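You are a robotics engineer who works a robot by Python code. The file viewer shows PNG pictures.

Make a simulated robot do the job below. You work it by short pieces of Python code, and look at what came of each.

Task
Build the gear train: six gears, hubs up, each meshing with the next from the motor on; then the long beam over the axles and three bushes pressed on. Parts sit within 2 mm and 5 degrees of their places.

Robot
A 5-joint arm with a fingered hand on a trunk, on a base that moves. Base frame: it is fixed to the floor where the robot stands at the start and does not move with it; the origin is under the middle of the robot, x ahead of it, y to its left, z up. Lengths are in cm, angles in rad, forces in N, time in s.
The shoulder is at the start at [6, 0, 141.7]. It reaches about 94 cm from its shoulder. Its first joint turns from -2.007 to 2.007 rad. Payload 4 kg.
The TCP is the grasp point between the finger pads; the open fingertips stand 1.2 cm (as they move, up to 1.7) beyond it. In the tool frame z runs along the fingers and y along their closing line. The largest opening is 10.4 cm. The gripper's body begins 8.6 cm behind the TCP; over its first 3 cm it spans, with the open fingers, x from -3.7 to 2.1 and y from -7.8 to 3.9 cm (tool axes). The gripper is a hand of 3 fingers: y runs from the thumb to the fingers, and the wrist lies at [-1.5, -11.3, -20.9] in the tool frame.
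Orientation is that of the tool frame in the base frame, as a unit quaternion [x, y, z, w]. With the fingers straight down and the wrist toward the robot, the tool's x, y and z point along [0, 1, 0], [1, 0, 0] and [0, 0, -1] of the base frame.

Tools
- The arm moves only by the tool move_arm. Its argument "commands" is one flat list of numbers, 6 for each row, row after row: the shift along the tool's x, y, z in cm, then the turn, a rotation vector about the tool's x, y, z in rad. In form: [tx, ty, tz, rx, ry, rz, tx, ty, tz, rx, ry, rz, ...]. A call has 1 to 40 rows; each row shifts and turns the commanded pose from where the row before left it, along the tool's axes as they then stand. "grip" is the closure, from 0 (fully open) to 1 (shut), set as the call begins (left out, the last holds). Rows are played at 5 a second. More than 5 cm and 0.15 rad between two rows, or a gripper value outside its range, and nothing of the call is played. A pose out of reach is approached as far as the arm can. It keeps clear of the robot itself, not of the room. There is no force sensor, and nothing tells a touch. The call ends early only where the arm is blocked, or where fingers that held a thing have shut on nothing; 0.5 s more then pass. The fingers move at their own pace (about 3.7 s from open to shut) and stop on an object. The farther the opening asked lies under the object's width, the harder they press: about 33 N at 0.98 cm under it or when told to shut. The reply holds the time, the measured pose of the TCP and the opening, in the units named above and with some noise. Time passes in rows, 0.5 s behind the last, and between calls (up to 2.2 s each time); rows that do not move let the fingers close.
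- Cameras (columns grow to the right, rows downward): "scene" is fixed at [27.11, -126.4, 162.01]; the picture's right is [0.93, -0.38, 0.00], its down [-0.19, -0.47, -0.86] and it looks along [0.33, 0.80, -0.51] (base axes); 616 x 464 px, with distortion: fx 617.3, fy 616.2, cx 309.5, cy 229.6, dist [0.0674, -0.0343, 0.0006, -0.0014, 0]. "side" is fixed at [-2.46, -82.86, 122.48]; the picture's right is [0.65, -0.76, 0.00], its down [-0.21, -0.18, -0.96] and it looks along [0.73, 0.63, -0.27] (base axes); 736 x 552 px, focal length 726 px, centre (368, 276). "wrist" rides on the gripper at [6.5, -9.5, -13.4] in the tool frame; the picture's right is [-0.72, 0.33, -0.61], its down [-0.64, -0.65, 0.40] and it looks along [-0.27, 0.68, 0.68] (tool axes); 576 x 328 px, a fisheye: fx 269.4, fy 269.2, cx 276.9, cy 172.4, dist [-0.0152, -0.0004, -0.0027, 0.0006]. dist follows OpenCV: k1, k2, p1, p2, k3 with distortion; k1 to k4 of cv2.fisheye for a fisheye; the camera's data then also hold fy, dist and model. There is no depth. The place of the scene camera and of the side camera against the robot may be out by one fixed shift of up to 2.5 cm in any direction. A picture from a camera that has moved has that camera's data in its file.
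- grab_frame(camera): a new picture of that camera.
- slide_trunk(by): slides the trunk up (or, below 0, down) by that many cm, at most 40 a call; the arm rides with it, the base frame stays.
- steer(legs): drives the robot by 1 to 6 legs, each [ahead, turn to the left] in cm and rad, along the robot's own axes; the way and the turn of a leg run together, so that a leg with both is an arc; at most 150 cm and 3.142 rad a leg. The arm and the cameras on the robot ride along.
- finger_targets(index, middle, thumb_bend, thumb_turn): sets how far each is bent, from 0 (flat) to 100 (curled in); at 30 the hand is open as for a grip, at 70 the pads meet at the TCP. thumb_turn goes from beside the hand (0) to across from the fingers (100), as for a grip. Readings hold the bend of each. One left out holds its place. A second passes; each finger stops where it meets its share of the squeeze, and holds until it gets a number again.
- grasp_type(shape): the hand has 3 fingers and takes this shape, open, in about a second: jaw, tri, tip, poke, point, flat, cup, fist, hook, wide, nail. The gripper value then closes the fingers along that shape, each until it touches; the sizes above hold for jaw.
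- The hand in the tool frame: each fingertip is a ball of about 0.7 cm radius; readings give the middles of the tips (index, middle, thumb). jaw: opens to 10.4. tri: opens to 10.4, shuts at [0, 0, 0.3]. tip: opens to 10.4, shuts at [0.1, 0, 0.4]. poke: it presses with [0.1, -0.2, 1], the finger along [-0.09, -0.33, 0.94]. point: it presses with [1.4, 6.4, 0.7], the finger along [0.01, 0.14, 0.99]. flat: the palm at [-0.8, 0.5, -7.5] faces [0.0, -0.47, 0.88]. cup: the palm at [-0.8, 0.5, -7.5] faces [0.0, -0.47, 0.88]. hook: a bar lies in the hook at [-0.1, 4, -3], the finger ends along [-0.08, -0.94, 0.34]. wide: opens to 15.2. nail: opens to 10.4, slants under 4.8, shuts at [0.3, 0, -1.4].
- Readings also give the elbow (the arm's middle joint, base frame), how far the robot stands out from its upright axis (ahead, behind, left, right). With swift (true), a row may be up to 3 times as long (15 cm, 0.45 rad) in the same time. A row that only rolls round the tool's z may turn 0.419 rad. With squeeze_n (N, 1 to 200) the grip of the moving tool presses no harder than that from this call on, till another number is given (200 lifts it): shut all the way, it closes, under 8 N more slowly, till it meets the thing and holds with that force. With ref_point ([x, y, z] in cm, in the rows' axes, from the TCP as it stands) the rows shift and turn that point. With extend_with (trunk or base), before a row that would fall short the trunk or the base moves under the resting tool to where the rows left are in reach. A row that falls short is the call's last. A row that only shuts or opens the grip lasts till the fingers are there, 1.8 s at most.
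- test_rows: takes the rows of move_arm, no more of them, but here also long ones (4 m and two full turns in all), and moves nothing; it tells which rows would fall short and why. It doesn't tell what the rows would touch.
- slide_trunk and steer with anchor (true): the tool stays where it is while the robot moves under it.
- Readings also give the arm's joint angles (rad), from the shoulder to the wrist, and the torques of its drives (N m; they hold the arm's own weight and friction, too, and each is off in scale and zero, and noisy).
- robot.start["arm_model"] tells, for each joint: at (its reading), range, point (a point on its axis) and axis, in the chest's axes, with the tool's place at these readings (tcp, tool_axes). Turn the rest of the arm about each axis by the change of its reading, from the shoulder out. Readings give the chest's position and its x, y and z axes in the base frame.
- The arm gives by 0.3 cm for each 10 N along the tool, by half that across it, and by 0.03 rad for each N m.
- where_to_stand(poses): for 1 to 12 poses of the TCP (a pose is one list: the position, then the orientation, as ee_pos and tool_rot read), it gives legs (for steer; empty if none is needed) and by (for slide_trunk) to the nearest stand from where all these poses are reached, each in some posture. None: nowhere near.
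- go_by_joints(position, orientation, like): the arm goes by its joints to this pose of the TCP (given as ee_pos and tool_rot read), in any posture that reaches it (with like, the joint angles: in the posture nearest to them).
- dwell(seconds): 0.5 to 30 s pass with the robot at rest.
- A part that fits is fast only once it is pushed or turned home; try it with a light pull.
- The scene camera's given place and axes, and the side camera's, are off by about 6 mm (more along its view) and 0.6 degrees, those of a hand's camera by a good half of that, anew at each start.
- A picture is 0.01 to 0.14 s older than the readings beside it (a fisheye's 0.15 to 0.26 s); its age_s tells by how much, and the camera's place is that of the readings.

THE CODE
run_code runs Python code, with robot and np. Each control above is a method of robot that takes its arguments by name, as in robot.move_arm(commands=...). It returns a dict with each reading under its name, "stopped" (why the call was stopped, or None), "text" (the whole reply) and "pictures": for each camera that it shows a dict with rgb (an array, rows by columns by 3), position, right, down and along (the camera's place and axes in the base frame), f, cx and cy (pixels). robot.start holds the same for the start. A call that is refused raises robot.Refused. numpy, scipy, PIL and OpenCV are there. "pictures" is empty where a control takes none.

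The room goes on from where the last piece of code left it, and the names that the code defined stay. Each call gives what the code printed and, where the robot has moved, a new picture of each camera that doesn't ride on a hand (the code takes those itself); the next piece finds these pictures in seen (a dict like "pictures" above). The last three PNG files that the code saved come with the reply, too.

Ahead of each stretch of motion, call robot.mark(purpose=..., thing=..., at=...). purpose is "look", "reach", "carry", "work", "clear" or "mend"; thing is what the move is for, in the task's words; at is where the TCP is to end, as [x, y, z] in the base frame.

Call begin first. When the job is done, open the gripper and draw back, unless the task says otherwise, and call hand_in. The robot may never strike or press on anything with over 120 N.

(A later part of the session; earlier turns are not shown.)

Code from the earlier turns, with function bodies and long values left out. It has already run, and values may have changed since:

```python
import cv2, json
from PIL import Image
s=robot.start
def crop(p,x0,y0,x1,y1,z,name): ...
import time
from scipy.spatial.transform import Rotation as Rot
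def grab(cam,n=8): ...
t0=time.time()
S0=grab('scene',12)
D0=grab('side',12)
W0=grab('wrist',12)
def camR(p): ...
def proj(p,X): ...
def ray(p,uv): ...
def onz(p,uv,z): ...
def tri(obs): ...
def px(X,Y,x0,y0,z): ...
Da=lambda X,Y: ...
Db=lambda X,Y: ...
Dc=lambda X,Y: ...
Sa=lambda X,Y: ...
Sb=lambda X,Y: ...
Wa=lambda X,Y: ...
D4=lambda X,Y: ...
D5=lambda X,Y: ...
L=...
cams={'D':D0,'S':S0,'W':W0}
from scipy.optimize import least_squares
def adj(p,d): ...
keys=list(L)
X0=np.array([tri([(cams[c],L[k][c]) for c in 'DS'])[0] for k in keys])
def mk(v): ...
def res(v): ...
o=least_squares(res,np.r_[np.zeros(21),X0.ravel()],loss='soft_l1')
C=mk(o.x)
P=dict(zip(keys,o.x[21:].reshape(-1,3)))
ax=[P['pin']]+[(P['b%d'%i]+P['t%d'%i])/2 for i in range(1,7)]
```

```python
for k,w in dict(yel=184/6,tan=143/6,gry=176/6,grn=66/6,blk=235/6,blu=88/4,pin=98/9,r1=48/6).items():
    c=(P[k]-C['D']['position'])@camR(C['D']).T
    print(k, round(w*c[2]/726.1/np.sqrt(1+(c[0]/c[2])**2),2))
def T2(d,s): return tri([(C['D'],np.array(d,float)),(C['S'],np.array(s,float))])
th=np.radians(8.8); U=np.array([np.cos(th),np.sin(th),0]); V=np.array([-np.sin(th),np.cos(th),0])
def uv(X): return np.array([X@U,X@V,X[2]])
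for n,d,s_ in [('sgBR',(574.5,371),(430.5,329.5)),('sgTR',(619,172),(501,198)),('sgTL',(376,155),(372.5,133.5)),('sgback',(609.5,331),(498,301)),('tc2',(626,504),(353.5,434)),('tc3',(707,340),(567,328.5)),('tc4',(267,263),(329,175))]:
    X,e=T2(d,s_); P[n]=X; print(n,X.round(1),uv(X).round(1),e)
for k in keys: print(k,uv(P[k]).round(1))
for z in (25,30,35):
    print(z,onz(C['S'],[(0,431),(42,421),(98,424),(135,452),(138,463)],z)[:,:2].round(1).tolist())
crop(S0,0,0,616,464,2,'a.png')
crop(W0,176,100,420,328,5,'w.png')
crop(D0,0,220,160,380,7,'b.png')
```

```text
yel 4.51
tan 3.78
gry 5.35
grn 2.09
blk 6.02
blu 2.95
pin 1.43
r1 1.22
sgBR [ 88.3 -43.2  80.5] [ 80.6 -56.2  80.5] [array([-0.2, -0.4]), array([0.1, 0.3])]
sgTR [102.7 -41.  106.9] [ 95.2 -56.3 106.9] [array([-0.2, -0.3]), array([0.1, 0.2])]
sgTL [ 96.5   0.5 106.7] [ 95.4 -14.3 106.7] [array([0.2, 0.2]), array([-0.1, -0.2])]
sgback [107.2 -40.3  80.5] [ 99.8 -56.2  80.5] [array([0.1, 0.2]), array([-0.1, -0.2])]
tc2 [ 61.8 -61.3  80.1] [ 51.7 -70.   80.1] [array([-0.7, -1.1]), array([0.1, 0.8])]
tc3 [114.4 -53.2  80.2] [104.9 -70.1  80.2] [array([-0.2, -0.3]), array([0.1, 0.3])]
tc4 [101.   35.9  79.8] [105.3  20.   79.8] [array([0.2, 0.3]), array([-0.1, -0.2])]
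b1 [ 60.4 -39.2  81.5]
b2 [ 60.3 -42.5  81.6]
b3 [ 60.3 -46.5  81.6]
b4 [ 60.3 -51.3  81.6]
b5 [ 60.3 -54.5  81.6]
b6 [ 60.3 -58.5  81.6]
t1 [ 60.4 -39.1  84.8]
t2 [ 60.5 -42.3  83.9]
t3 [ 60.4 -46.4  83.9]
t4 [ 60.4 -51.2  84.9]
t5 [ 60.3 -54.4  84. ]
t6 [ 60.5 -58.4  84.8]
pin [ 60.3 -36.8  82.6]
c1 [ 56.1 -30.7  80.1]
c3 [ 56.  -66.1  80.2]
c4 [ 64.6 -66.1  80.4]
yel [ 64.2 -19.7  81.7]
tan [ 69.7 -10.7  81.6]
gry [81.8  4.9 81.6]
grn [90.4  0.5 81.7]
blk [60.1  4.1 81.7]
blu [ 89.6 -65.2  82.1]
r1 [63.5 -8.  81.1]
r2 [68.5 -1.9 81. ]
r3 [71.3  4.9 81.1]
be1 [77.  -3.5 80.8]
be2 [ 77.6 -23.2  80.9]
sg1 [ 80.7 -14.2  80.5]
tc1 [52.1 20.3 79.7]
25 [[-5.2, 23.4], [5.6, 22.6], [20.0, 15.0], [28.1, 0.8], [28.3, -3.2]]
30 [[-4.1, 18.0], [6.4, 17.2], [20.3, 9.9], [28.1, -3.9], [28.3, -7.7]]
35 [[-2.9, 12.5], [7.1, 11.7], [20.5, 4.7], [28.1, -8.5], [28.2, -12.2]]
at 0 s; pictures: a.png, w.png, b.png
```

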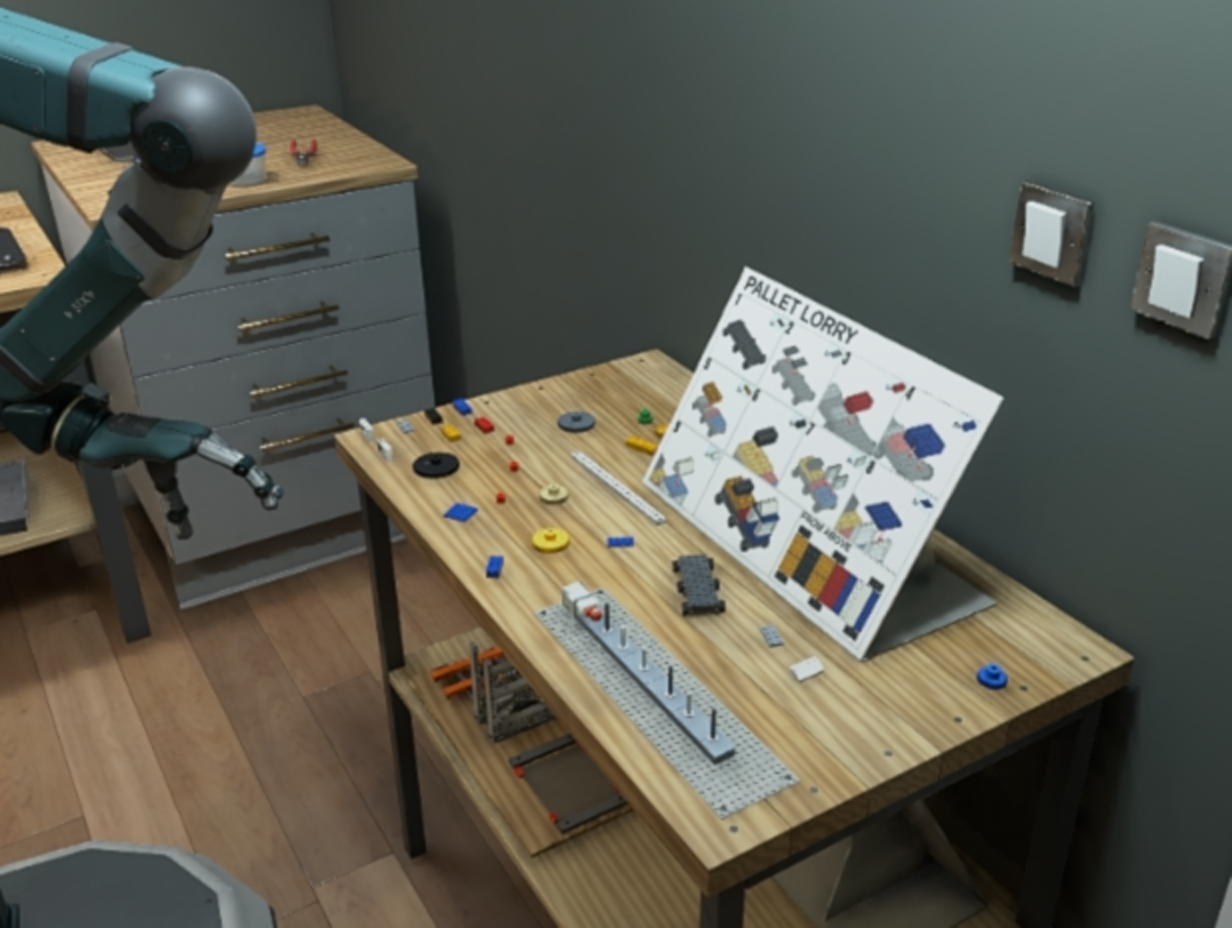

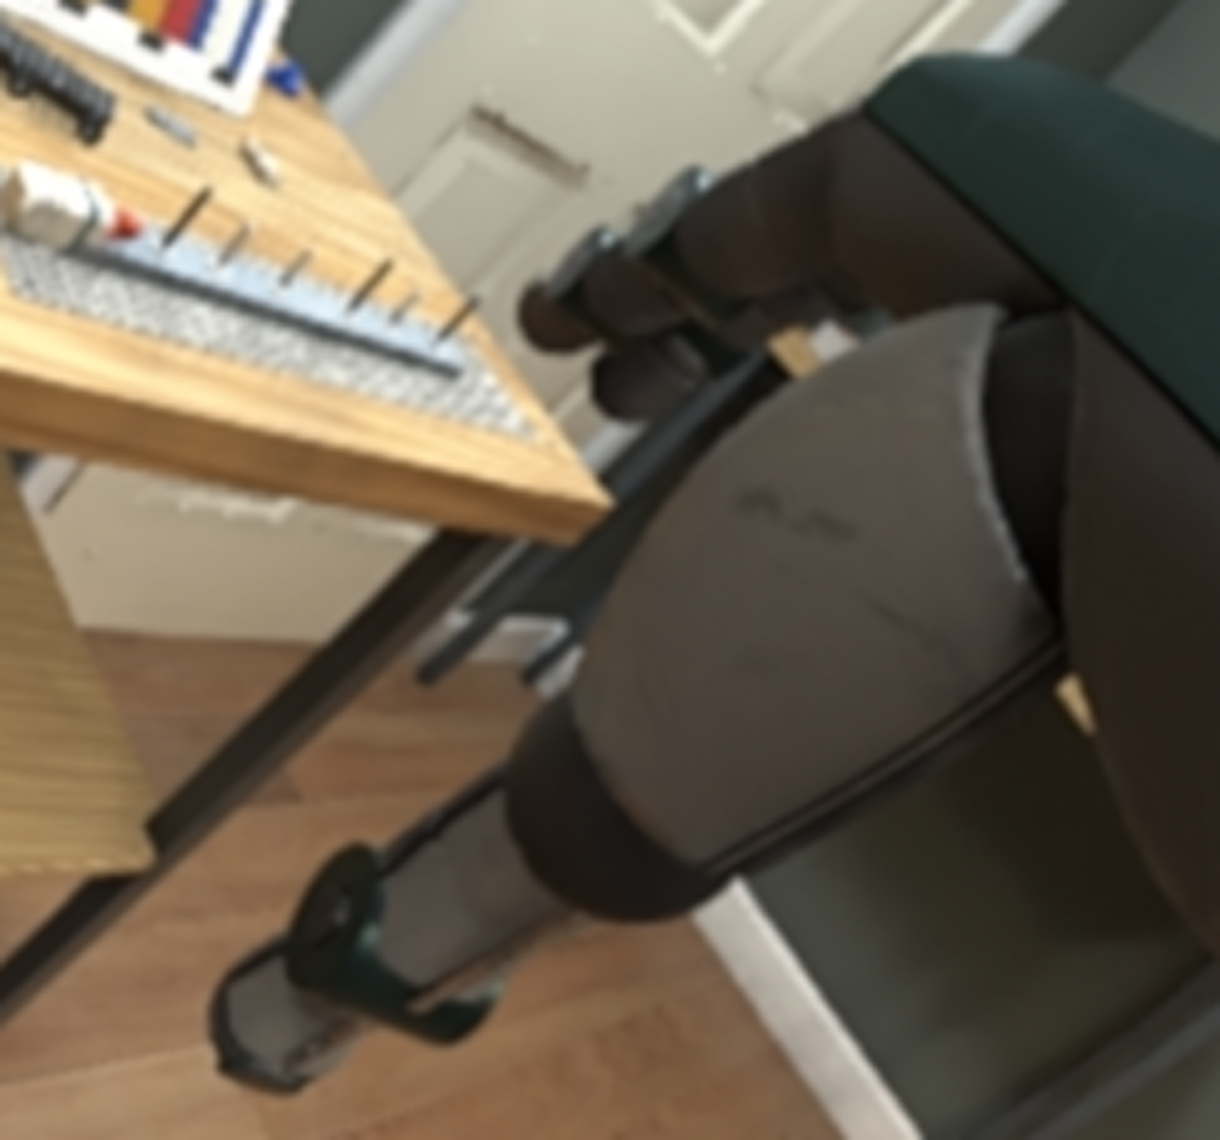

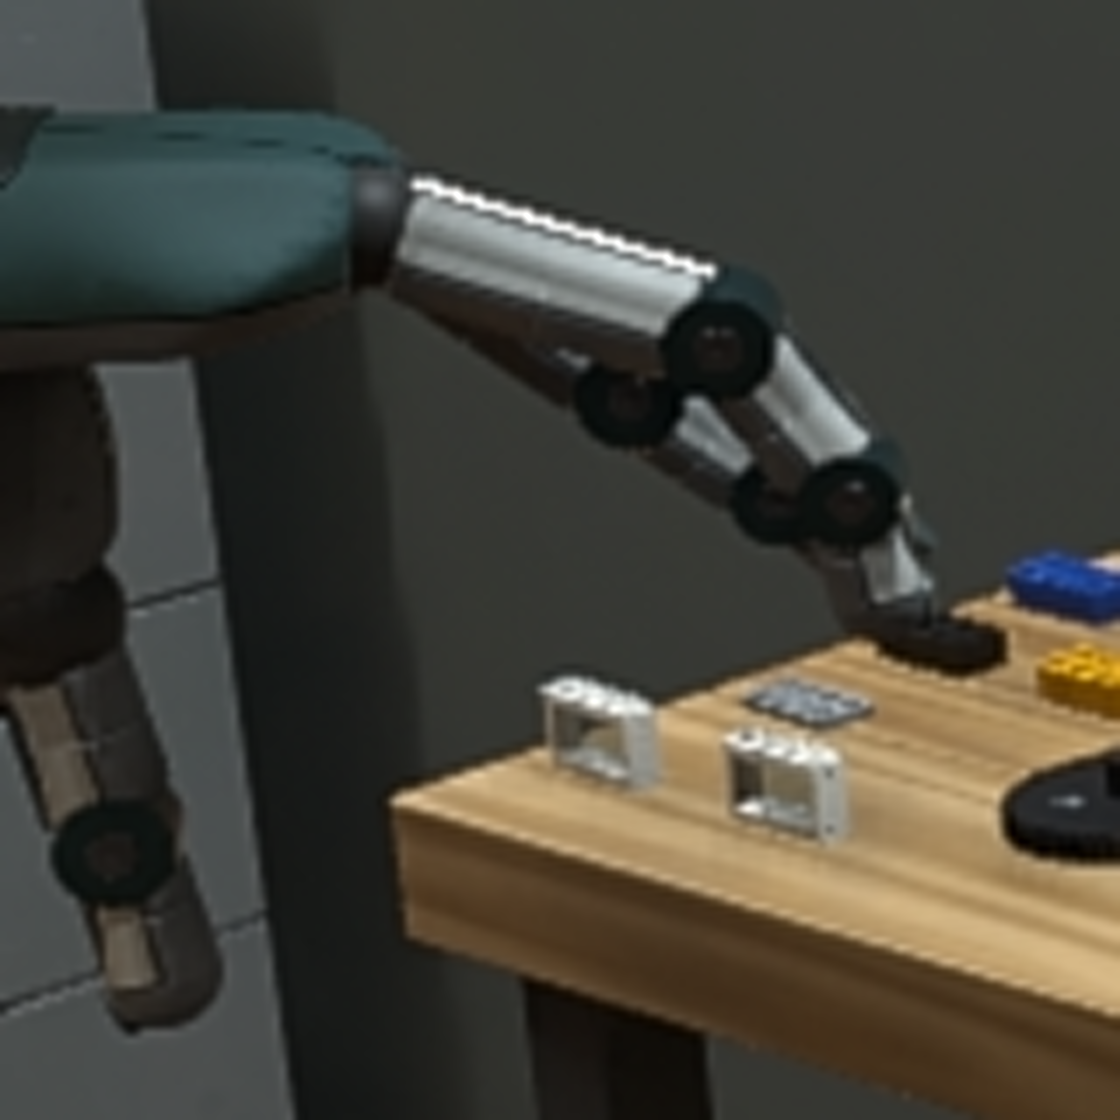

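```python
AM=robot.start['arm_model']
def orth(R):
    a,_,b=np.linalg.svd(R); return a@b
def fk(q):
    p=np.array(AM['tcp'],float); R=orth(np.array(AM['tool_axes']).T)
    for i in range(6,-1,-1):
        a=np.array(AM['axis'][i],float)
        if not a.any(): continue
        Q=Rot.from_rotvec(a/np.linalg.norm(a)*(q[i]-AM['at'][i])).as_matrix(); o=np.array(AM['point'][i])
        p=o+Q@(p-o); R=Q@R
    return p,R
q=[0,0.5,0,1.2,0,2.496-1.7,0]
p,R=fk(q); print(p,R.round(4))
RA=orth(np.array(AM['tool_axes']).T).T@np.array(AM['axis'][6]); print('roll axis in tool',RA)
WP=orth(np.array(AM['tool_axes']).T).T@(np.array(AM['point'][5])-AM['tcp']); print('wrist pitch pt in tool',WP)
r=robot.test_rows(commands=[0,0,-1,0,0,0]); print(r)
Rt=Rot.from_quat(s['tool_rot']).as_matrix()
print(Rt.T@(W0['position']-s['ee_pos']), camR(W0)@Rt)
pf,Rf=fk(AM['at'])
print(Rf.T@(W0['position']-pf-[0,0,141.8]), camR(W0)@Rf)
print(Rot.from_matrix(Rt@Rf.T).as_rotvec())
import inspect
print([m for m in dir(robot) if not m.startswith('_')])
```

```text
[72.53846921  1.51245391  6.21390842] [[-1.e-04  1.e+00 -2.e-04]
 [ 1.e+00  1.e-04  0.e+00]
 [ 0.e+00 -2.e-04 -1.e+00]]
roll axis in tool [-3.38946944e-05  6.01773066e-01  7.98679075e-01]
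wrist pitch pt in tool [ -1.51255483 -11.34725454 -20.92217466]
{'stopped': None, 'text': 'every row is in reach\nfingertips at the last pose, as now bent (base frame): [[35.2, -16.0, 98.9], [34.4, -17.5, 98.8], [26.4, -10.6, 93.5]]', 'every row is in reach': '', 'fingertips at the last pose, as now bent (base frame)': [[35.2, -16.0, 98.9], [34.4, -17.5, 98.8], [26.4, -10.6, 93.5]], 'pictures': {}}
[  6.69986325  -9.52832943 -13.22155326] [[-0.71817607  0.3247469  -0.61543691]
 [-0.64166467 -0.65125366  0.40513592]
 [-0.26923891  0.68586304  0.67609341]]
[  6.63849789  -9.57579038 -13.30002573] [[-0.71824856  0.32675085 -0.61429056]
 [-0.64197335 -0.65166367  0.40398599]
 [-0.26830807  0.68452052  0.67782183]]
[0.00132849 0.00182546 0.00109151]
['Refused', 'start']
at 0 s; pictures: scene, side
```

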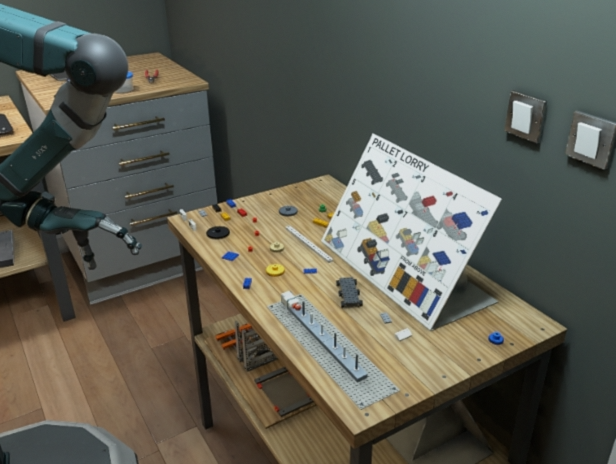

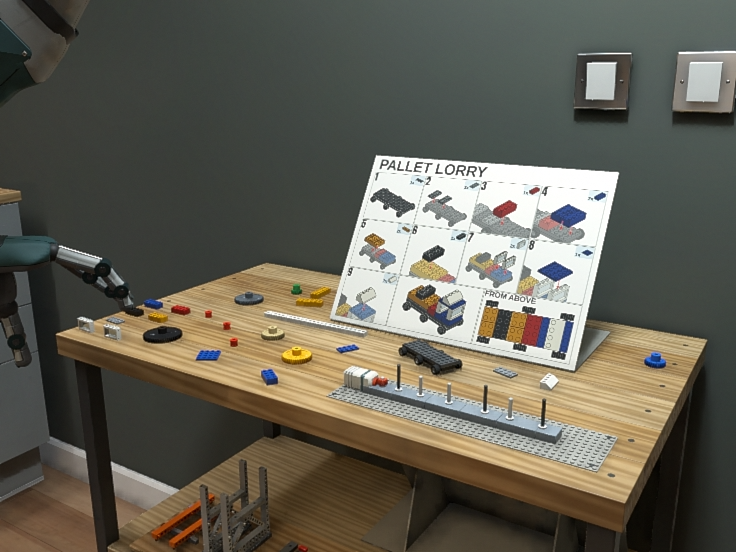

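```python
LOG=[]
class St: pass
G=St()
def note(r,tag=''):
    LOG.append((tag,{k:v for k,v in r.items() if k!='pictures'})); G.r=r
    return r
def brief(r):
    print('t',r['t'],'stopped',r['stopped'],'pos',r['ee_pos'],'rot',r['tool_rot'],'gap',r['finger_gap'],'\n  tips',r['fingertips'],'bend',r['bend'],'\n  q',r['joint angles'],'tq',r['joint torques'],'chest',r['chest position'],'base',r['robot x, y, heading'])
print('shelf corner', [uv(x).round(1) for z in (30,35,40,45) for x in onz(C['S'],[(196,336)],z)])
robot.mark(purpose='reach',thing='tan gear (first gear)',at=[70.5,0.1,82.0])
r=note(robot.steer(legs=[[7.8,-0.873],[27.5,0]]),'steer1')
print(r['text'])
```

```text
shelf corner [array([58.5, 27.4, 30. ]), array([56.6, 21.4, 35. ]), array([54.7, 15.5, 40. ]), array([52.7,  9.6, 45. ])]
t: 4.5
ee_pos: [34.74, -56.46, 95.48]
tool_rot: [0.968, 0.057, 0.04, 0.241]
finger_gap: 10.36
shape: jaw
bend: [30.0, 30.0, 30.0, 97.0]
fingertips: [[0.6, 5.85, 0.25], [-1.11, 5.85, 0.34], [-0.09, -5.9, 0.18]]
joint angles: [0.562, 1.682, 0.0, 2.33, 0.0, -2.011, 0.054]
joint torques: [-0.37, -17.61, 2.32, 4.03, -0.05, -0.76, -0.12]
elbow: [33.92, -61.99, 134.08]
trunk travel left (down, up): [-93.0, 6.0]
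robot x, y, heading: [25.03, -24.15, -0.858]
stands out: [42.7, 28.6, 32.6, 32.6]
chest position: [24.92, -23.95, 141.72]
chest axes: [[0.6545, -0.756, -0.001], [0.756, 0.6546, 0.0], [0.0006, -0.0007, 1.0]]
at 4 s; pictures: scene, side
```

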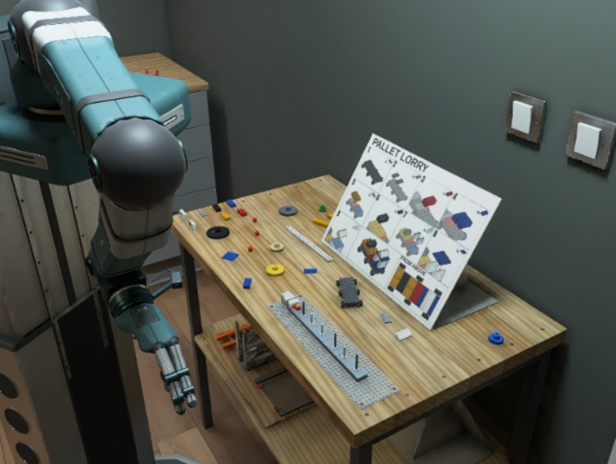

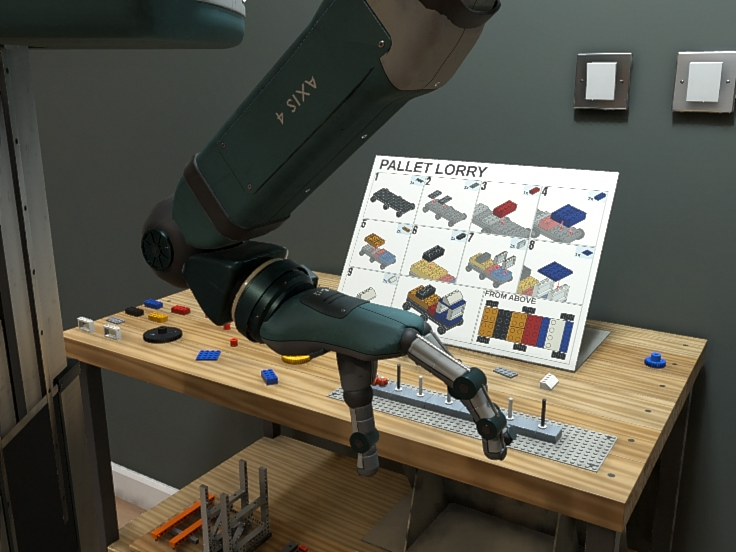

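```python
VIEWS={'0':dict(W=W0,D=D0,S=S0,r={k:v for k,v in s.items() if k!='pictures'})}
def snap(name,nw=8,nd=3,ns=3):
    v=dict(W=grab('wrist',nw),D=grab('side',nd),S=grab('scene',ns),r={k:x for k,x in G.r.items() if k!='pictures'})
    if hasattr(G,'p'): v['cmd']=(G.p.copy(),G.R.copy())
    VIEWS[name]=v; return v
v=snap('1')
def meas(r): return np.array(r['ee_pos'],float),Rot.from_quat(r['tool_rot']).as_matrix()
def chest(r): return np.array(r['chest position'],float),orth(np.array(r['chest axes']).T)
def fkw(r):
    c,Rc=chest(r); p,R=fk(r['joint angles']); return c+Rc@p,Rc@R
for f in (meas,fkw):
    p,R=f(G.r); print(p,R.T@(v['W']['position']-p),(camR(v['W'])@R).round(4).tolist())
c,Rc=chest(G.r); G.sh=(c+Rc@[6,0,0])[:2]; print('shoulder',G.sh,uv(np.r_[G.sh,0]))
RDOWN=np.array([[0,1,0],[1,0,0],[0,0,-1.]])
RA=np.array([0,0.6018,0.7986]); RA/=np.linalg.norm(RA)
def Rz(a): return Rot.from_rotvec([0,0,a]).as_matrix()
def poseR(p,pitch=0,roll=0):
    # pitch>0: fingers lean outward (away from the robot)
    R0=Rot.from_rotvec([0,-pitch,0]).as_matrix()@RDOWN@Rot.from_rotvec(RA*roll).as_matrix()
    off=-(R0@WP)[1]; d=np.asarray(p)[:2]-G.sh
    return Rz(np.arctan2(d[1],d[0])-np.arcsin(off/np.linalg.norm(d)))@R0
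def q2pr(q): return 2.496-(q[1]+q[3]+q[5]), q[6]
G.pr=np.array(q2pr(AM['at'])); G.p=(meas(G.r)[0]+fkw(G.r)[0])/2; G.R=poseR(G.p,*G.pr)
print(G.pr, Rot.from_matrix(G.R@fkw(G.r)[1].T).as_rotvec(), Rot.from_matrix(G.R@meas(G.r)[1].T).as_rotvec())
def rows_from(states):
    p,R=G.p.copy(),G.R.copy(); rows=[]
    for st in states:
        p2=np.array(st[:3]); R2=poseR(p2,st[3],st[4])
        rows.append(np.r_[R.T@(p2-p),Rot.from_matrix(R.T@R2).as_rotvec()]); p,R=p2,R2
    return np.array(rows)
def plan(wps,vmax=4.0,acc=1.2,blend=4.0,vend=0):
    # waypoints (x,y,z[,pitch,roll]); corners rounded; trapezoid speed in cm per row
    pts=[np.r_[G.p,G.pr]]+[np.r_[w,np.zeros(5-len(w))] for w in wps]
    dense=[pts[0]]
    for i in range(1,len(pts)):
        a,b=pts[i-1],pts[i]
        if i<len(pts)-1:
            c=pts[i+1]; la=np.linalg.norm((b-a)[:3]); lb=np.linalg.norm((c-b)[:3])
            ra=min(blend,la*0.5); rb=min(blend,lb*0.5)
            A=b+(a-b)*ra/max(la,1e-9); B=b+(c-b)*rb/max(lb,1e-9); s0=dense[-1]
            dense+=[s0+(A-s0)*t for t in np.linspace(0,1,30)[1:]]
            dense+=[(1-t)**2*A+2*t*(1-t)*b+t*t*B for t in np.linspace(0,1,30)[1:]]
        else:
            s0=dense[-1]; dense+=[s0+(b-s0)*t for t in np.linspace(0,1,30)[1:]]
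    dense=np.array(dense); Rs=[poseR(d[:3],d[3],d[4]) for d in dense]
    da=np.array([np.linalg.norm(Rot.from_matrix(Rs[i].T@Rs[i+1]).as_rotvec()) for i in range(len(Rs)-1)])
    ds=np.maximum(np.linalg.norm(np.diff(dense[:,:3],axis=0),axis=1),da*32)+1e-9
    sv=np.r_[0,np.cumsum(ds)]; Lt=sv[-1]
    n=1
    while True:
        vs=np.minimum(vmax,np.minimum(np.arange(1,n+1)-.4,np.arange(n,0,-1)-.4)*acc)
        if vs.sum()>=Lt: break
        n+=1
    ss=np.cumsum(vs)*Lt/vs.sum()
    return np.stack([np.interp(ss,sv,dense[:,j]) for j in range(5)],1)
def run(states,tag='',test=False,hold=0,pre=0,quiet=False,**kw):
    rows=rows_from(states)
    rows=np.vstack([np.zeros((pre,6)),rows,np.zeros((hold,6))])
    cmd=[float(x) for x in rows.ravel()]
    if test:
        print(len(rows),robot.test_rows(commands=cmd)['text']); return
    r=note(robot.move_arm(commands=cmd,**kw),tag)
    G.p=np.array(states[-1][:3]); G.pr=np.array(states[-1][3:5]); G.R=poseR(G.p,*G.pr)
    LOG[-1][1]['cmd']=(G.p.copy(),G.R.copy())
    if not quiet: brief(r)
    m,Rm=meas(r); f,Rf=fkw(r)
    print('  cmd',G.p.round(2),'meas-cmd',(m-G.p).round(2),Rot.from_matrix(G.R.T@Rm).as_rotvec().round(4),'fk-cmd',(f-G.p).round(2),Rot.from_matrix(G.R.T@Rf).as_rotvec().round(4))
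    if r['stopped']: print(r['text'])
    return r
st=plan([[66,-46,102,0.25,0.02],[70.5,0.1,104.5]],blend=22)
print(st.round(2)); run(st,test=True)
crop(v['W'],0,0,576,328,2,'w.png')
```

```text
[ 34.74 -56.46  95.48] [  6.60155289  -9.56312486 -13.40612704] [[-0.7186, 0.3252, -0.6146], [-0.6407, -0.6532, 0.4035], [-0.2702, 0.6838, 0.6778]]
[ 34.81331006 -56.43527988  95.557115  ] [  6.49573332  -9.55631624 -13.36740689] [[-0.7196, 0.3268, -0.6126], [-0.6402, -0.6539, 0.4032], [-0.2688, 0.6824, 0.6798]]
shoulder [ 28.84735375 -28.48606209] [ 24.14980968 -32.56397157   0.        ]
[0.49271 0.05463] [ 0.00143674 -0.00085776 -0.0025919 ] [-0.00091232  0.00027481 -0.00377666]
[[ 3.5360e+01 -5.6250e+01  9.5640e+01  4.9000e-01  5.0000e-02]
 [ 3.6890e+01 -5.5740e+01  9.5960e+01  4.8000e-01  5.0000e-02]
 [ 3.9360e+01 -5.4910e+01  9.6470e+01  4.6000e-01  5.0000e-02]
 [ 4.2540e+01 -5.3850e+01  9.7130e+01  4.3000e-01  5.0000e-02]
 [ 4.5830e+01 -5.2750e+01  9.7810e+01  4.1000e-01  4.0000e-02]
 [ 4.9310e+01 -5.1580e+01  9.8540e+01  3.8000e-01  4.0000e-02]
 [ 5.2900e+01 -5.0230e+01  9.9290e+01  3.5000e-01  3.0000e-02]
 [ 5.6250e+01 -4.8370e+01  1.0001e+02  3.2000e-01  3.0000e-02]
 [ 5.9230e+01 -4.5950e+01  1.0068e+02  2.9000e-01  3.0000e-02]
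 [ 6.1780e+01 -4.3050e+01  1.0128e+02  2.6000e-01  2.0000e-02]
 [ 6.3840e+01 -3.9780e+01  1.0180e+02  2.3000e-01  2.0000e-02]
 [ 6.5450e+01 -3.6250e+01  1.0223e+02  2.1000e-01  2.0000e-02]
 [ 6.6650e+01 -3.2560e+01  1.0260e+02  1.8000e-01  1.0000e-02]
 [ 6.7500e+01 -2.8760e+01  1.0290e+02  1.6000e-01  1.0000e-02]
 [ 6.8050e+01 -2.4900e+01  1.0314e+02  1.4000e-01  1.0000e-02]
 [ 6.8440e+01 -2.1020e+01  1.0335e+02  1.1000e-01  1.0000e-02]
 [ 6.8820e+01 -1.7140e+01  1.0357e+02  9.0000e-02  1.0000e-02]
 [ 6.9200e+01 -1.3250e+01  1.0378e+02  7.0000e-02  1.0000e-02]
 [ 6.9580e+01 -9.3700e+00  1.0399e+02  5.0000e-02  0.0000e+00]
 [ 6.9950e+01 -5.4900e+00  1.0420e+02  3.0000e-02  0.0000e+00]
 [ 7.0250e+01 -2.4600e+00  1.0436e+02  1.0000e-02  0.0000e+00]
 [ 7.0430e+01 -6.0000e-01  1.0446e+02  0.0000e+00  0.0000e+00]
 [ 7.0500e+01  1.0000e-01  1.0450e+02  0.0000e+00  0.0000e+00]]
23 every row is in reach
fingertips at the last pose, as now bent (base frame): [[74.8, 3.9, 104.3], [75.8, 2.5, 104.2], [65.3, -3.0, 104.4]]
at 4 s; pictures: scene, side, w.png
```

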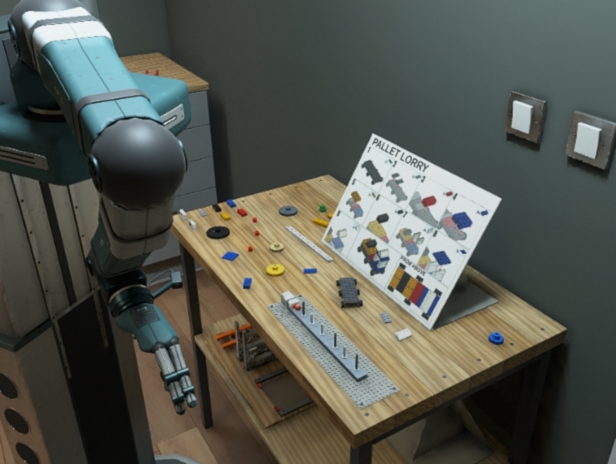

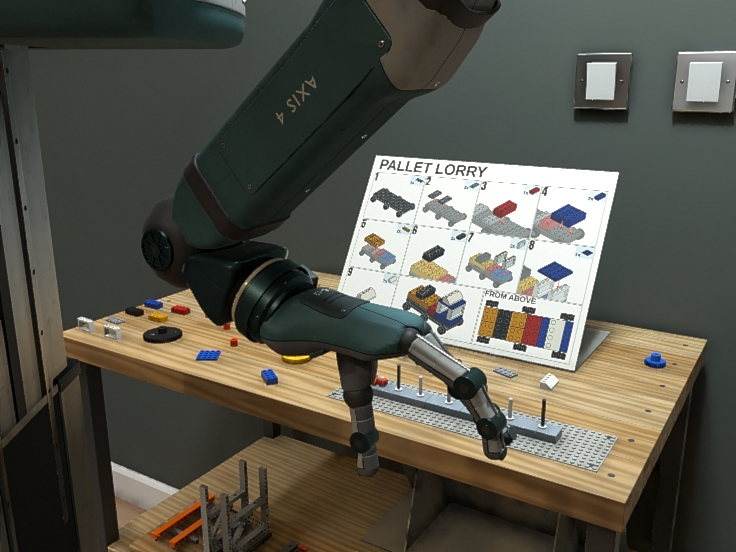

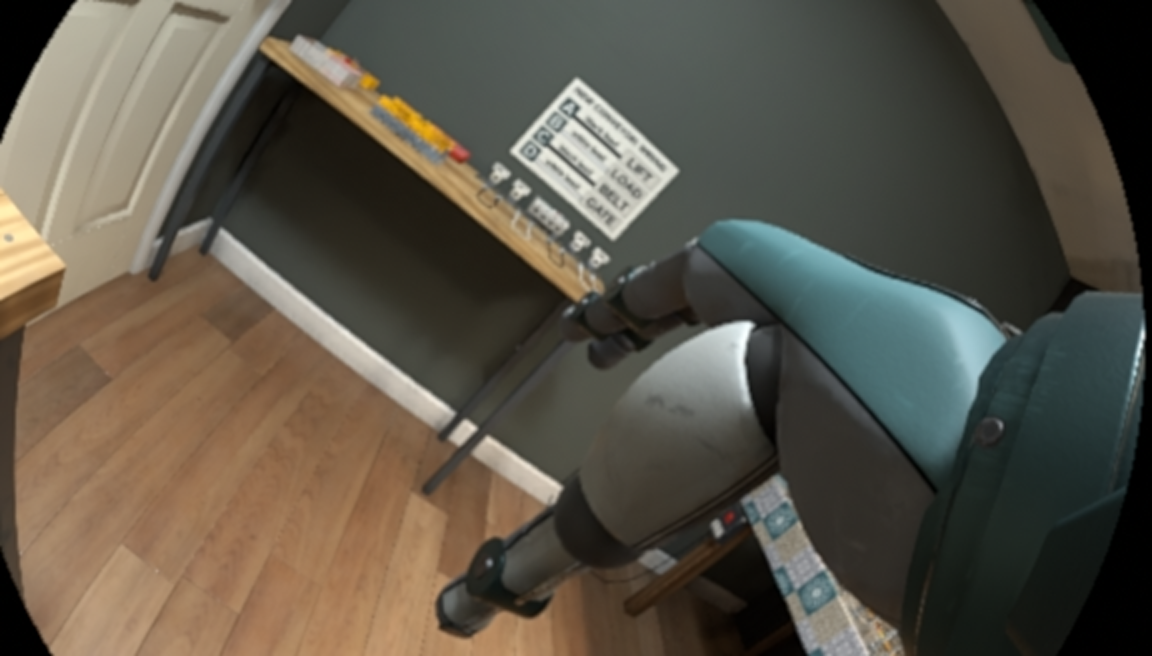

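```python
robot.mark(purpose='reach',thing='tan gear (first gear)',at=[70.5,0.1,82.0])
st=plan([[60,-42,101,0.25,0.02],[70.5,0.1,103.5]],blend=25)
r=run(st,'to_tan',grip=0.64)
v=snap('2')
crop(v['W'],0,0,576,328,2,'w2.png')
if not r['stopped']:
    r=note(robot.slide_trunk(by=-17),'trunk'); brief(r); G.p[2]-=17
    v=snap('3')
    crop(v['W'],0,0,576,328,2,'w.png')
```

```text
t 7.7 stopped None pos [62.12, -30.45, 101.82] rot [0.742, 0.664, 0.065, 0.065] gap 3.46 
  tips [[0.63, 2.48, 0.36], [-1.12, 2.63, 0.48], [-0.13, -2.77, 0.31]] bend [56.0, 55.0, 57.0, 100.0] 
  q [-0.754, 1.122, 0.0, 2.522, 0.0, -1.335, 0.01] tq [-0.57, -20.31, 2.36, 1.35, -0.04, -0.61, -0.07] chest [24.81, -23.97, 141.8] base [25.02, -24.14, -0.859]
  cmd [7.050e+01 1.000e-01 1.035e+02] meas-cmd [ -8.38 -30.55  -1.68] [-0.1801 -0.0529  0.6804] fk-cmd [ -8.34 -30.53  -1.66] [-0.1821 -0.0562  0.681 ]
t 10.3 stopped None pos [62.06, -30.33, 84.74] rot [0.742, 0.664, 0.066, 0.066] gap 3.46 
  tips [[0.63, 2.48, 0.36], [-1.12, 2.63, 0.48], [-0.13, -2.77, 0.31]] bend [56.0, 55.0, 57.0, 100.0] 
  q [-0.756, 1.121, 0.0, 2.524, 0.0, -1.335, 0.012] tq [-0.24, -19.0, 2.48, 0.87, -0.05, -0.71, -0.14] chest [24.75, -23.89, 124.67] base [25.02, -24.14, -0.859]
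at 10 s; pictures: scene, side, w2.png, w.png
```

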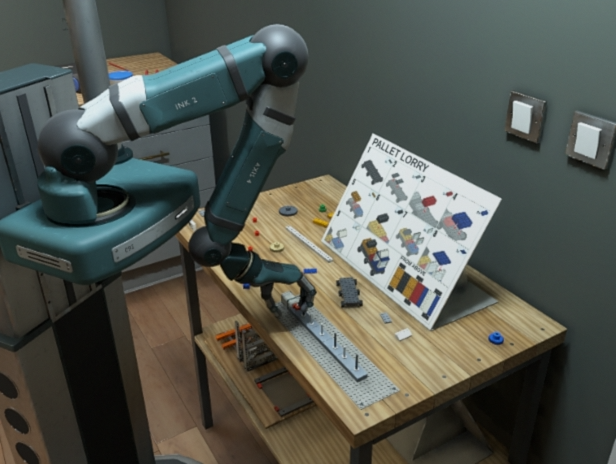

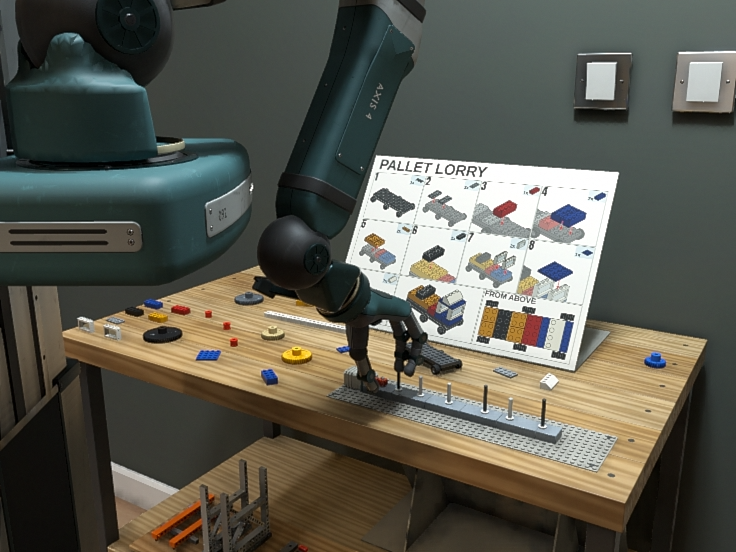

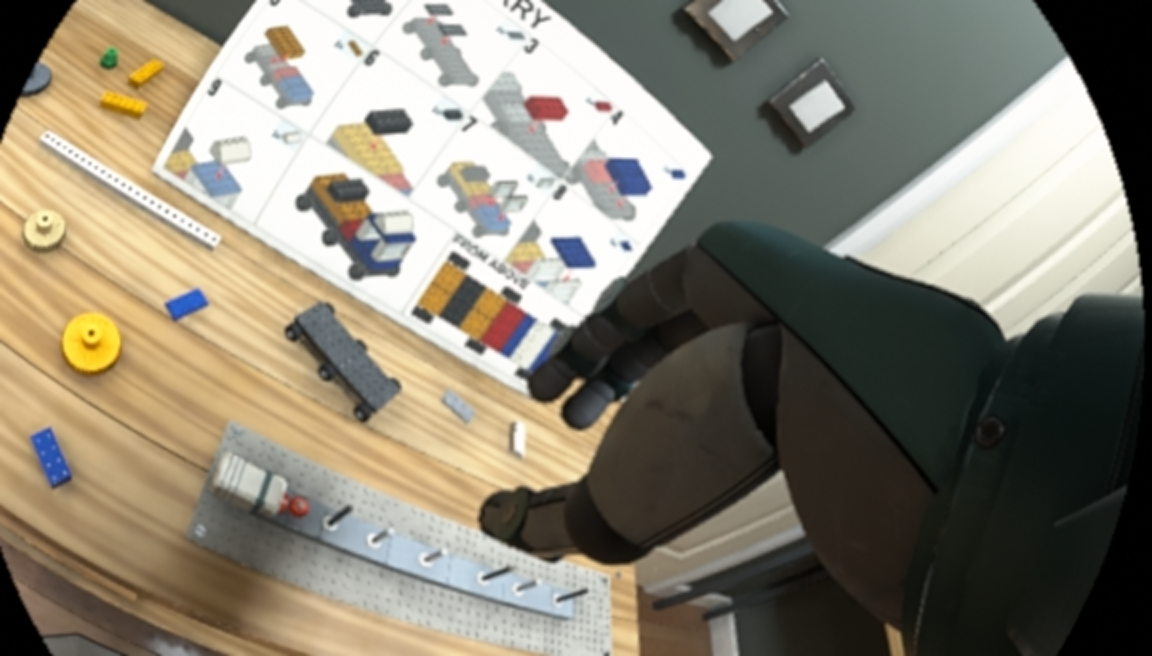

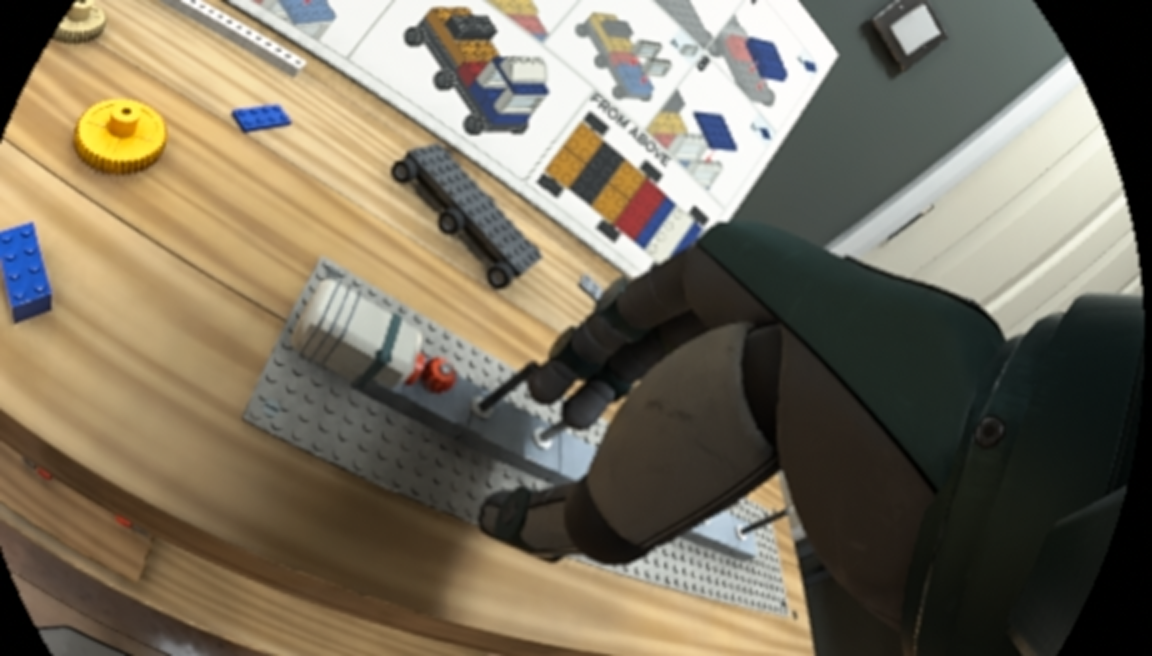

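```python
print(LOG[-2][1]['text']); print(LOG[-1][1]['text'])
crop(VIEWS['3']['W'],200,140,330,280,8,'w.png')
crop(VIEWS['3']['D'],320,320,480,420,9,'a.png')
crop(VIEWS['3']['S'],250,260,350,340,12,'b.png')
p,R=meas(G.r)
print([ (p+R@t).round(2) for t in G.r['fingertips']],P['t1'],P['t2'])
```

```text
t: 7.7
ee_pos: [62.12, -30.45, 101.82]
tool_rot: [0.742, 0.664, 0.065, 0.065]
finger_gap: 3.46
shape: jaw
bend: [56.0, 55.0, 57.0, 100.0]
fingertips: [[0.63, 2.48, 0.36], [-1.12, 2.63, 0.48], [-0.13, -2.77, 0.31]]
joint angles: [-0.754, 1.122, 0.0, 2.522, 0.0, -1.335, 0.01]
joint torques: [-0.57, -20.31, 2.36, 1.35, -0.04, -0.61, -0.07]
elbow: [60.88, -31.88, 153.06]
out of reach, approached as far as the arm can: row 14 (row 14: the arm would meet the robot's body; short by 3.2 cm and 0.087 rad)
joints allow a turn about the tool's z of: [0.0, 0.0]
trunk travel left (down, up): [-93.0, 6.0]
robot x, y, heading: [25.02, -24.14, -0.859]
stands out: [37.6, 28.6, 32.6, 32.6]
chest position: [24.81, -23.97, 141.8]
chest axes: [[0.6539, -0.7566, -0.0003], [0.7566, 0.6539, 0.0003], [0.0, -0.0004, 1.0]]
t: 10.3
ee_pos: [62.06, -30.33, 84.74]
tool_rot: [0.742, 0.664, 0.066, 0.066]
finger_gap: 3.46
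shape: jaw
bend: [56.0, 55.0, 57.0, 100.0]
fingertips: [[0.63, 2.48, 0.36], [-1.12, 2.63, 0.48], [-0.13, -2.77, 0.31]]
joint angles: [-0.756, 1.121, 0.0, 2.524, 0.0, -1.335, 0.012]
joint torques: [-0.24, -19.0, 2.48, 0.87, -0.05, -0.71, -0.14]
elbow: [60.98, -31.6, 136.0]
trunk travel left (down, up): [-76.0, 23.0]
robot x, y, heading: [25.02, -24.14, -0.859]
stands out: [37.6, 28.6, 32.6, 32.6]
chest position: [24.75, -23.89, 124.67]
chest axes: [[0.6539, -0.7566, 0.0], [0.7566, 0.6539, 0.0], [0.0, 0.0, 1.0]]
[array([ 64.62, -29.98,  84.85]), array([ 64.59, -31.74,  84.74]), array([ 59.4 , -30.16,  83.92])] [ 65.6992784 -29.4370292  84.8075814] [ 66.23468889 -32.59323348  83.91855927]
at 10 s; pictures: w.png, a.png, b.png
```

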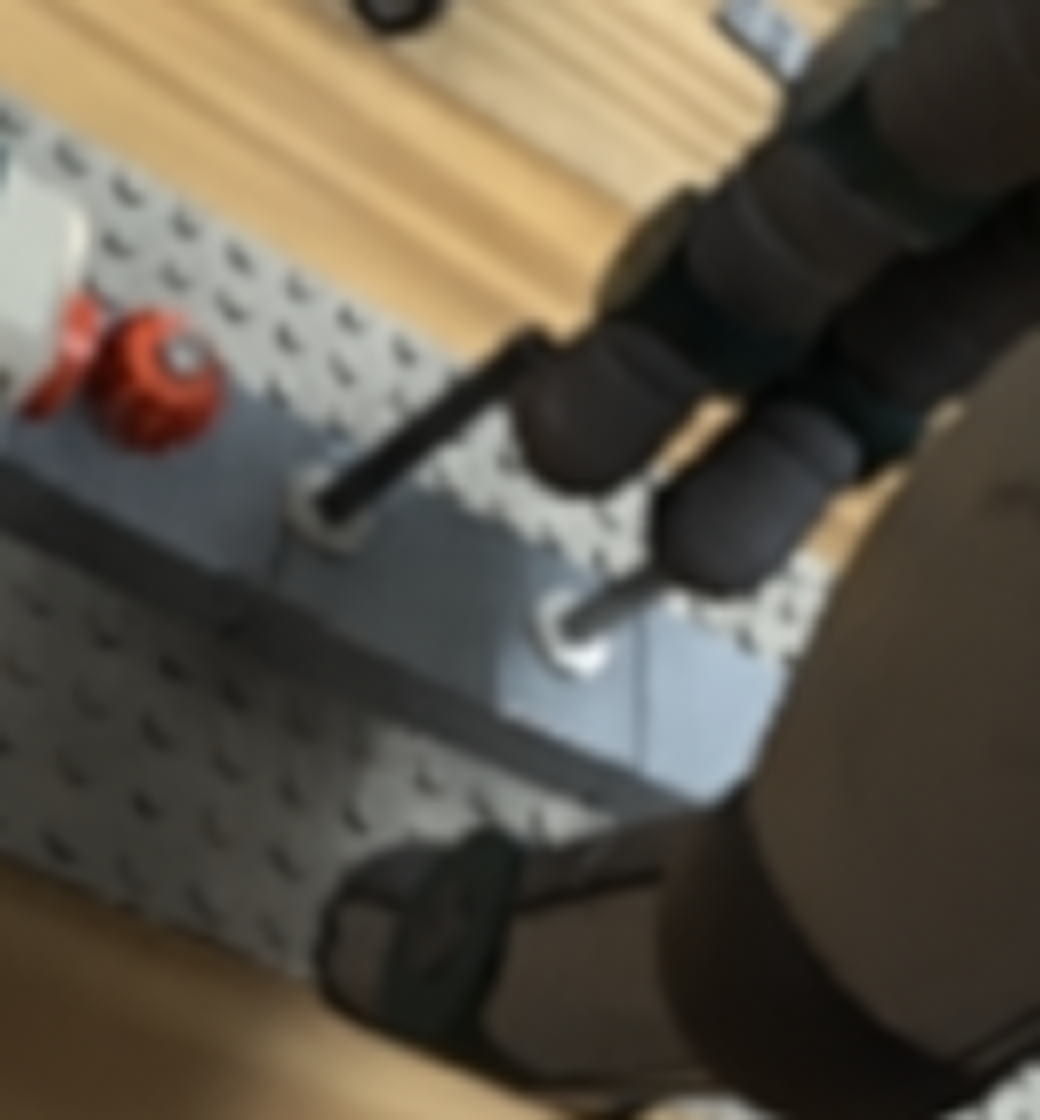

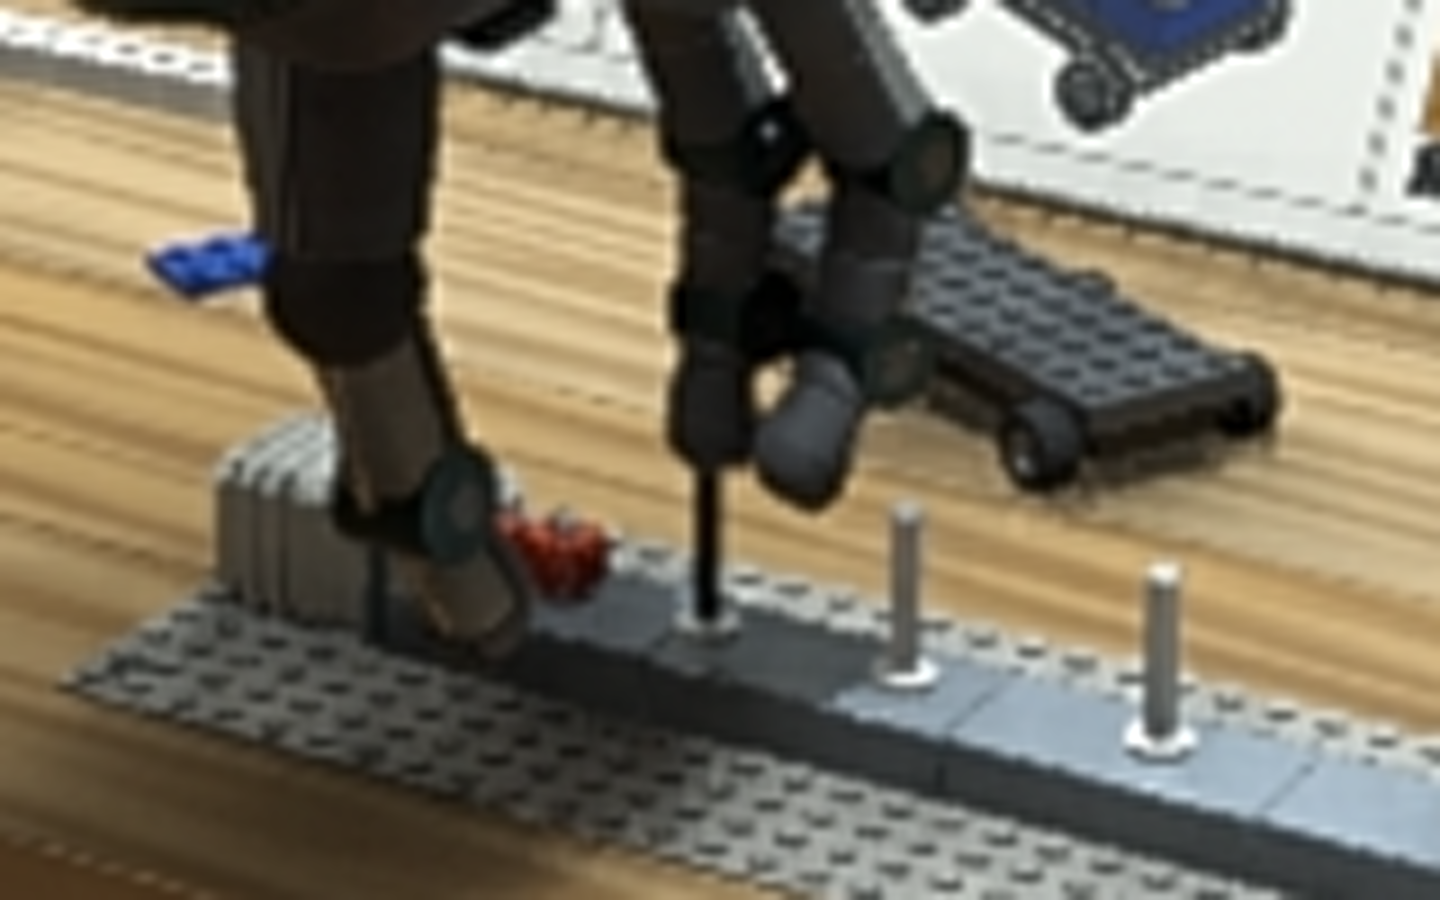

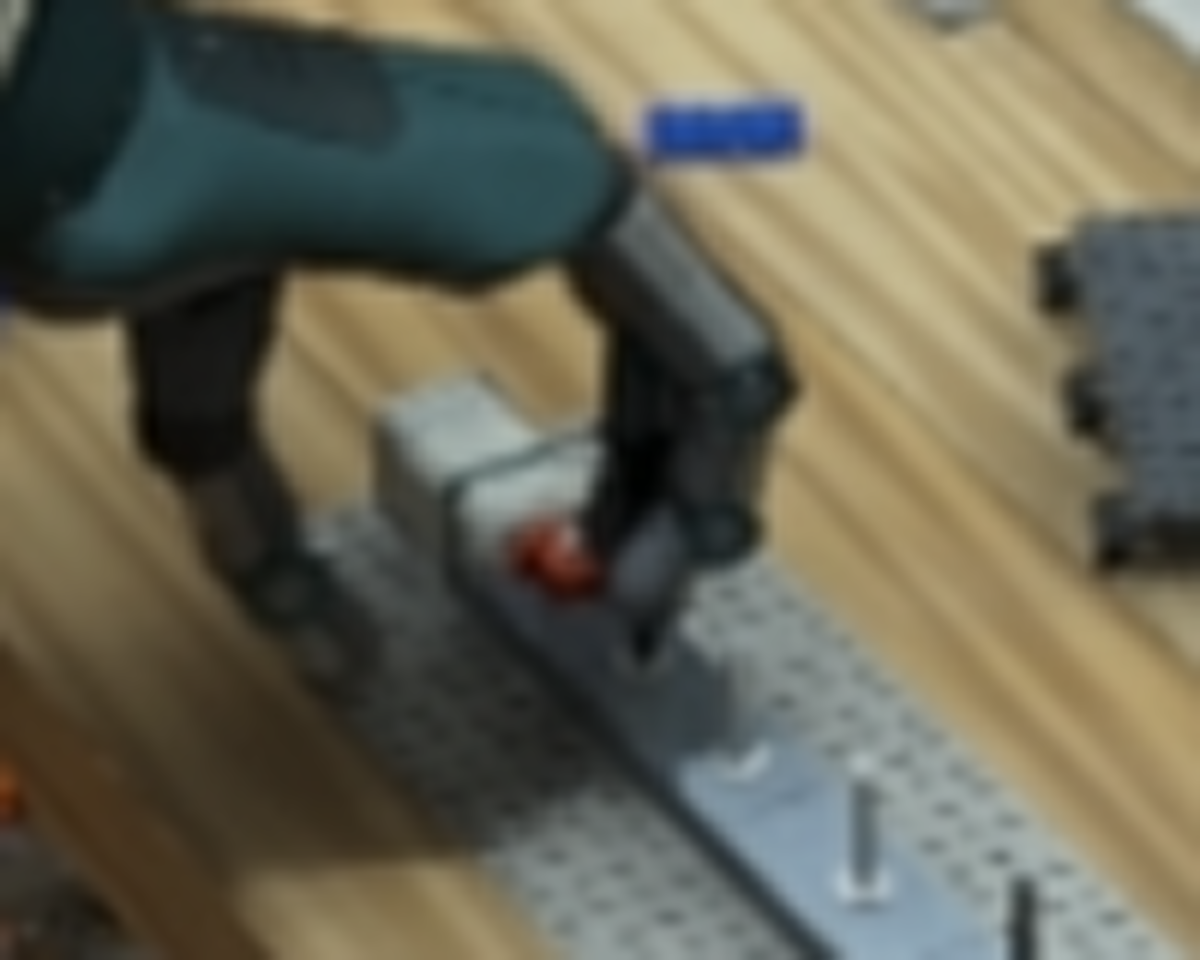

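```python
def show(p,x0,y0,x1,y1,z,name,pts=None,curves=None,gamma=1.0,uvs=None):
    im=p['f32'] if 'f32' in p else p['rgb'].astype(np.float32)
    x0,y0=max(int(x0),0),max(int(y0),0); x1,y1=int(x1),int(y1)
    c=cv2.resize(im[y0:y1,x0:x1],None,fx=z,fy=z,interpolation=cv2.INTER_CUBIC)
    c=(255*(np.clip(c,0,255)/255)**gamma).astype(np.uint8).copy()
    T=lambda u:((np.asarray(u)-[x0,y0]+.5)*z-.5)
    if pts is not None:
        for k,X in pts.items():
            u=T(proj(p,X)[0]).round().astype(int)
            if abs(u).max()<5000:
                cv2.drawMarker(c,tuple(int(a) for a in u),(255,0,255),cv2.MARKER_CROSS,9,1); cv2.putText(c,str(k),(int(u[0])+6,int(u[1])-6),0,0.4,(255,0,255),1)
    if curves is not None:
        for cu in curves:
            for u in T(proj(p,cu)):
                if abs(u).max()<5000: cv2.circle(c,(int(round(u[0])),int(round(u[1]))),1,(0,255,255),-1)
    if uvs is not None:
        for u in T(uvs): cv2.circle(c,(int(round(u[0])),int(round(u[1]))),1,(255,0,255),-1)
    if name: Image.fromarray(c).save(name)
    return c
show(VIEWS['2']['W'],85,200,325,328,6,'a.png')
show(VIEWS['2']['W'],0,15,160,200,7,'b.png')
show(VIEWS['3']['W'],110,120,410,320,5,'c.png',gamma=.75)
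```

```text
at 10 s; pictures: a.png, b.png, c.png
```

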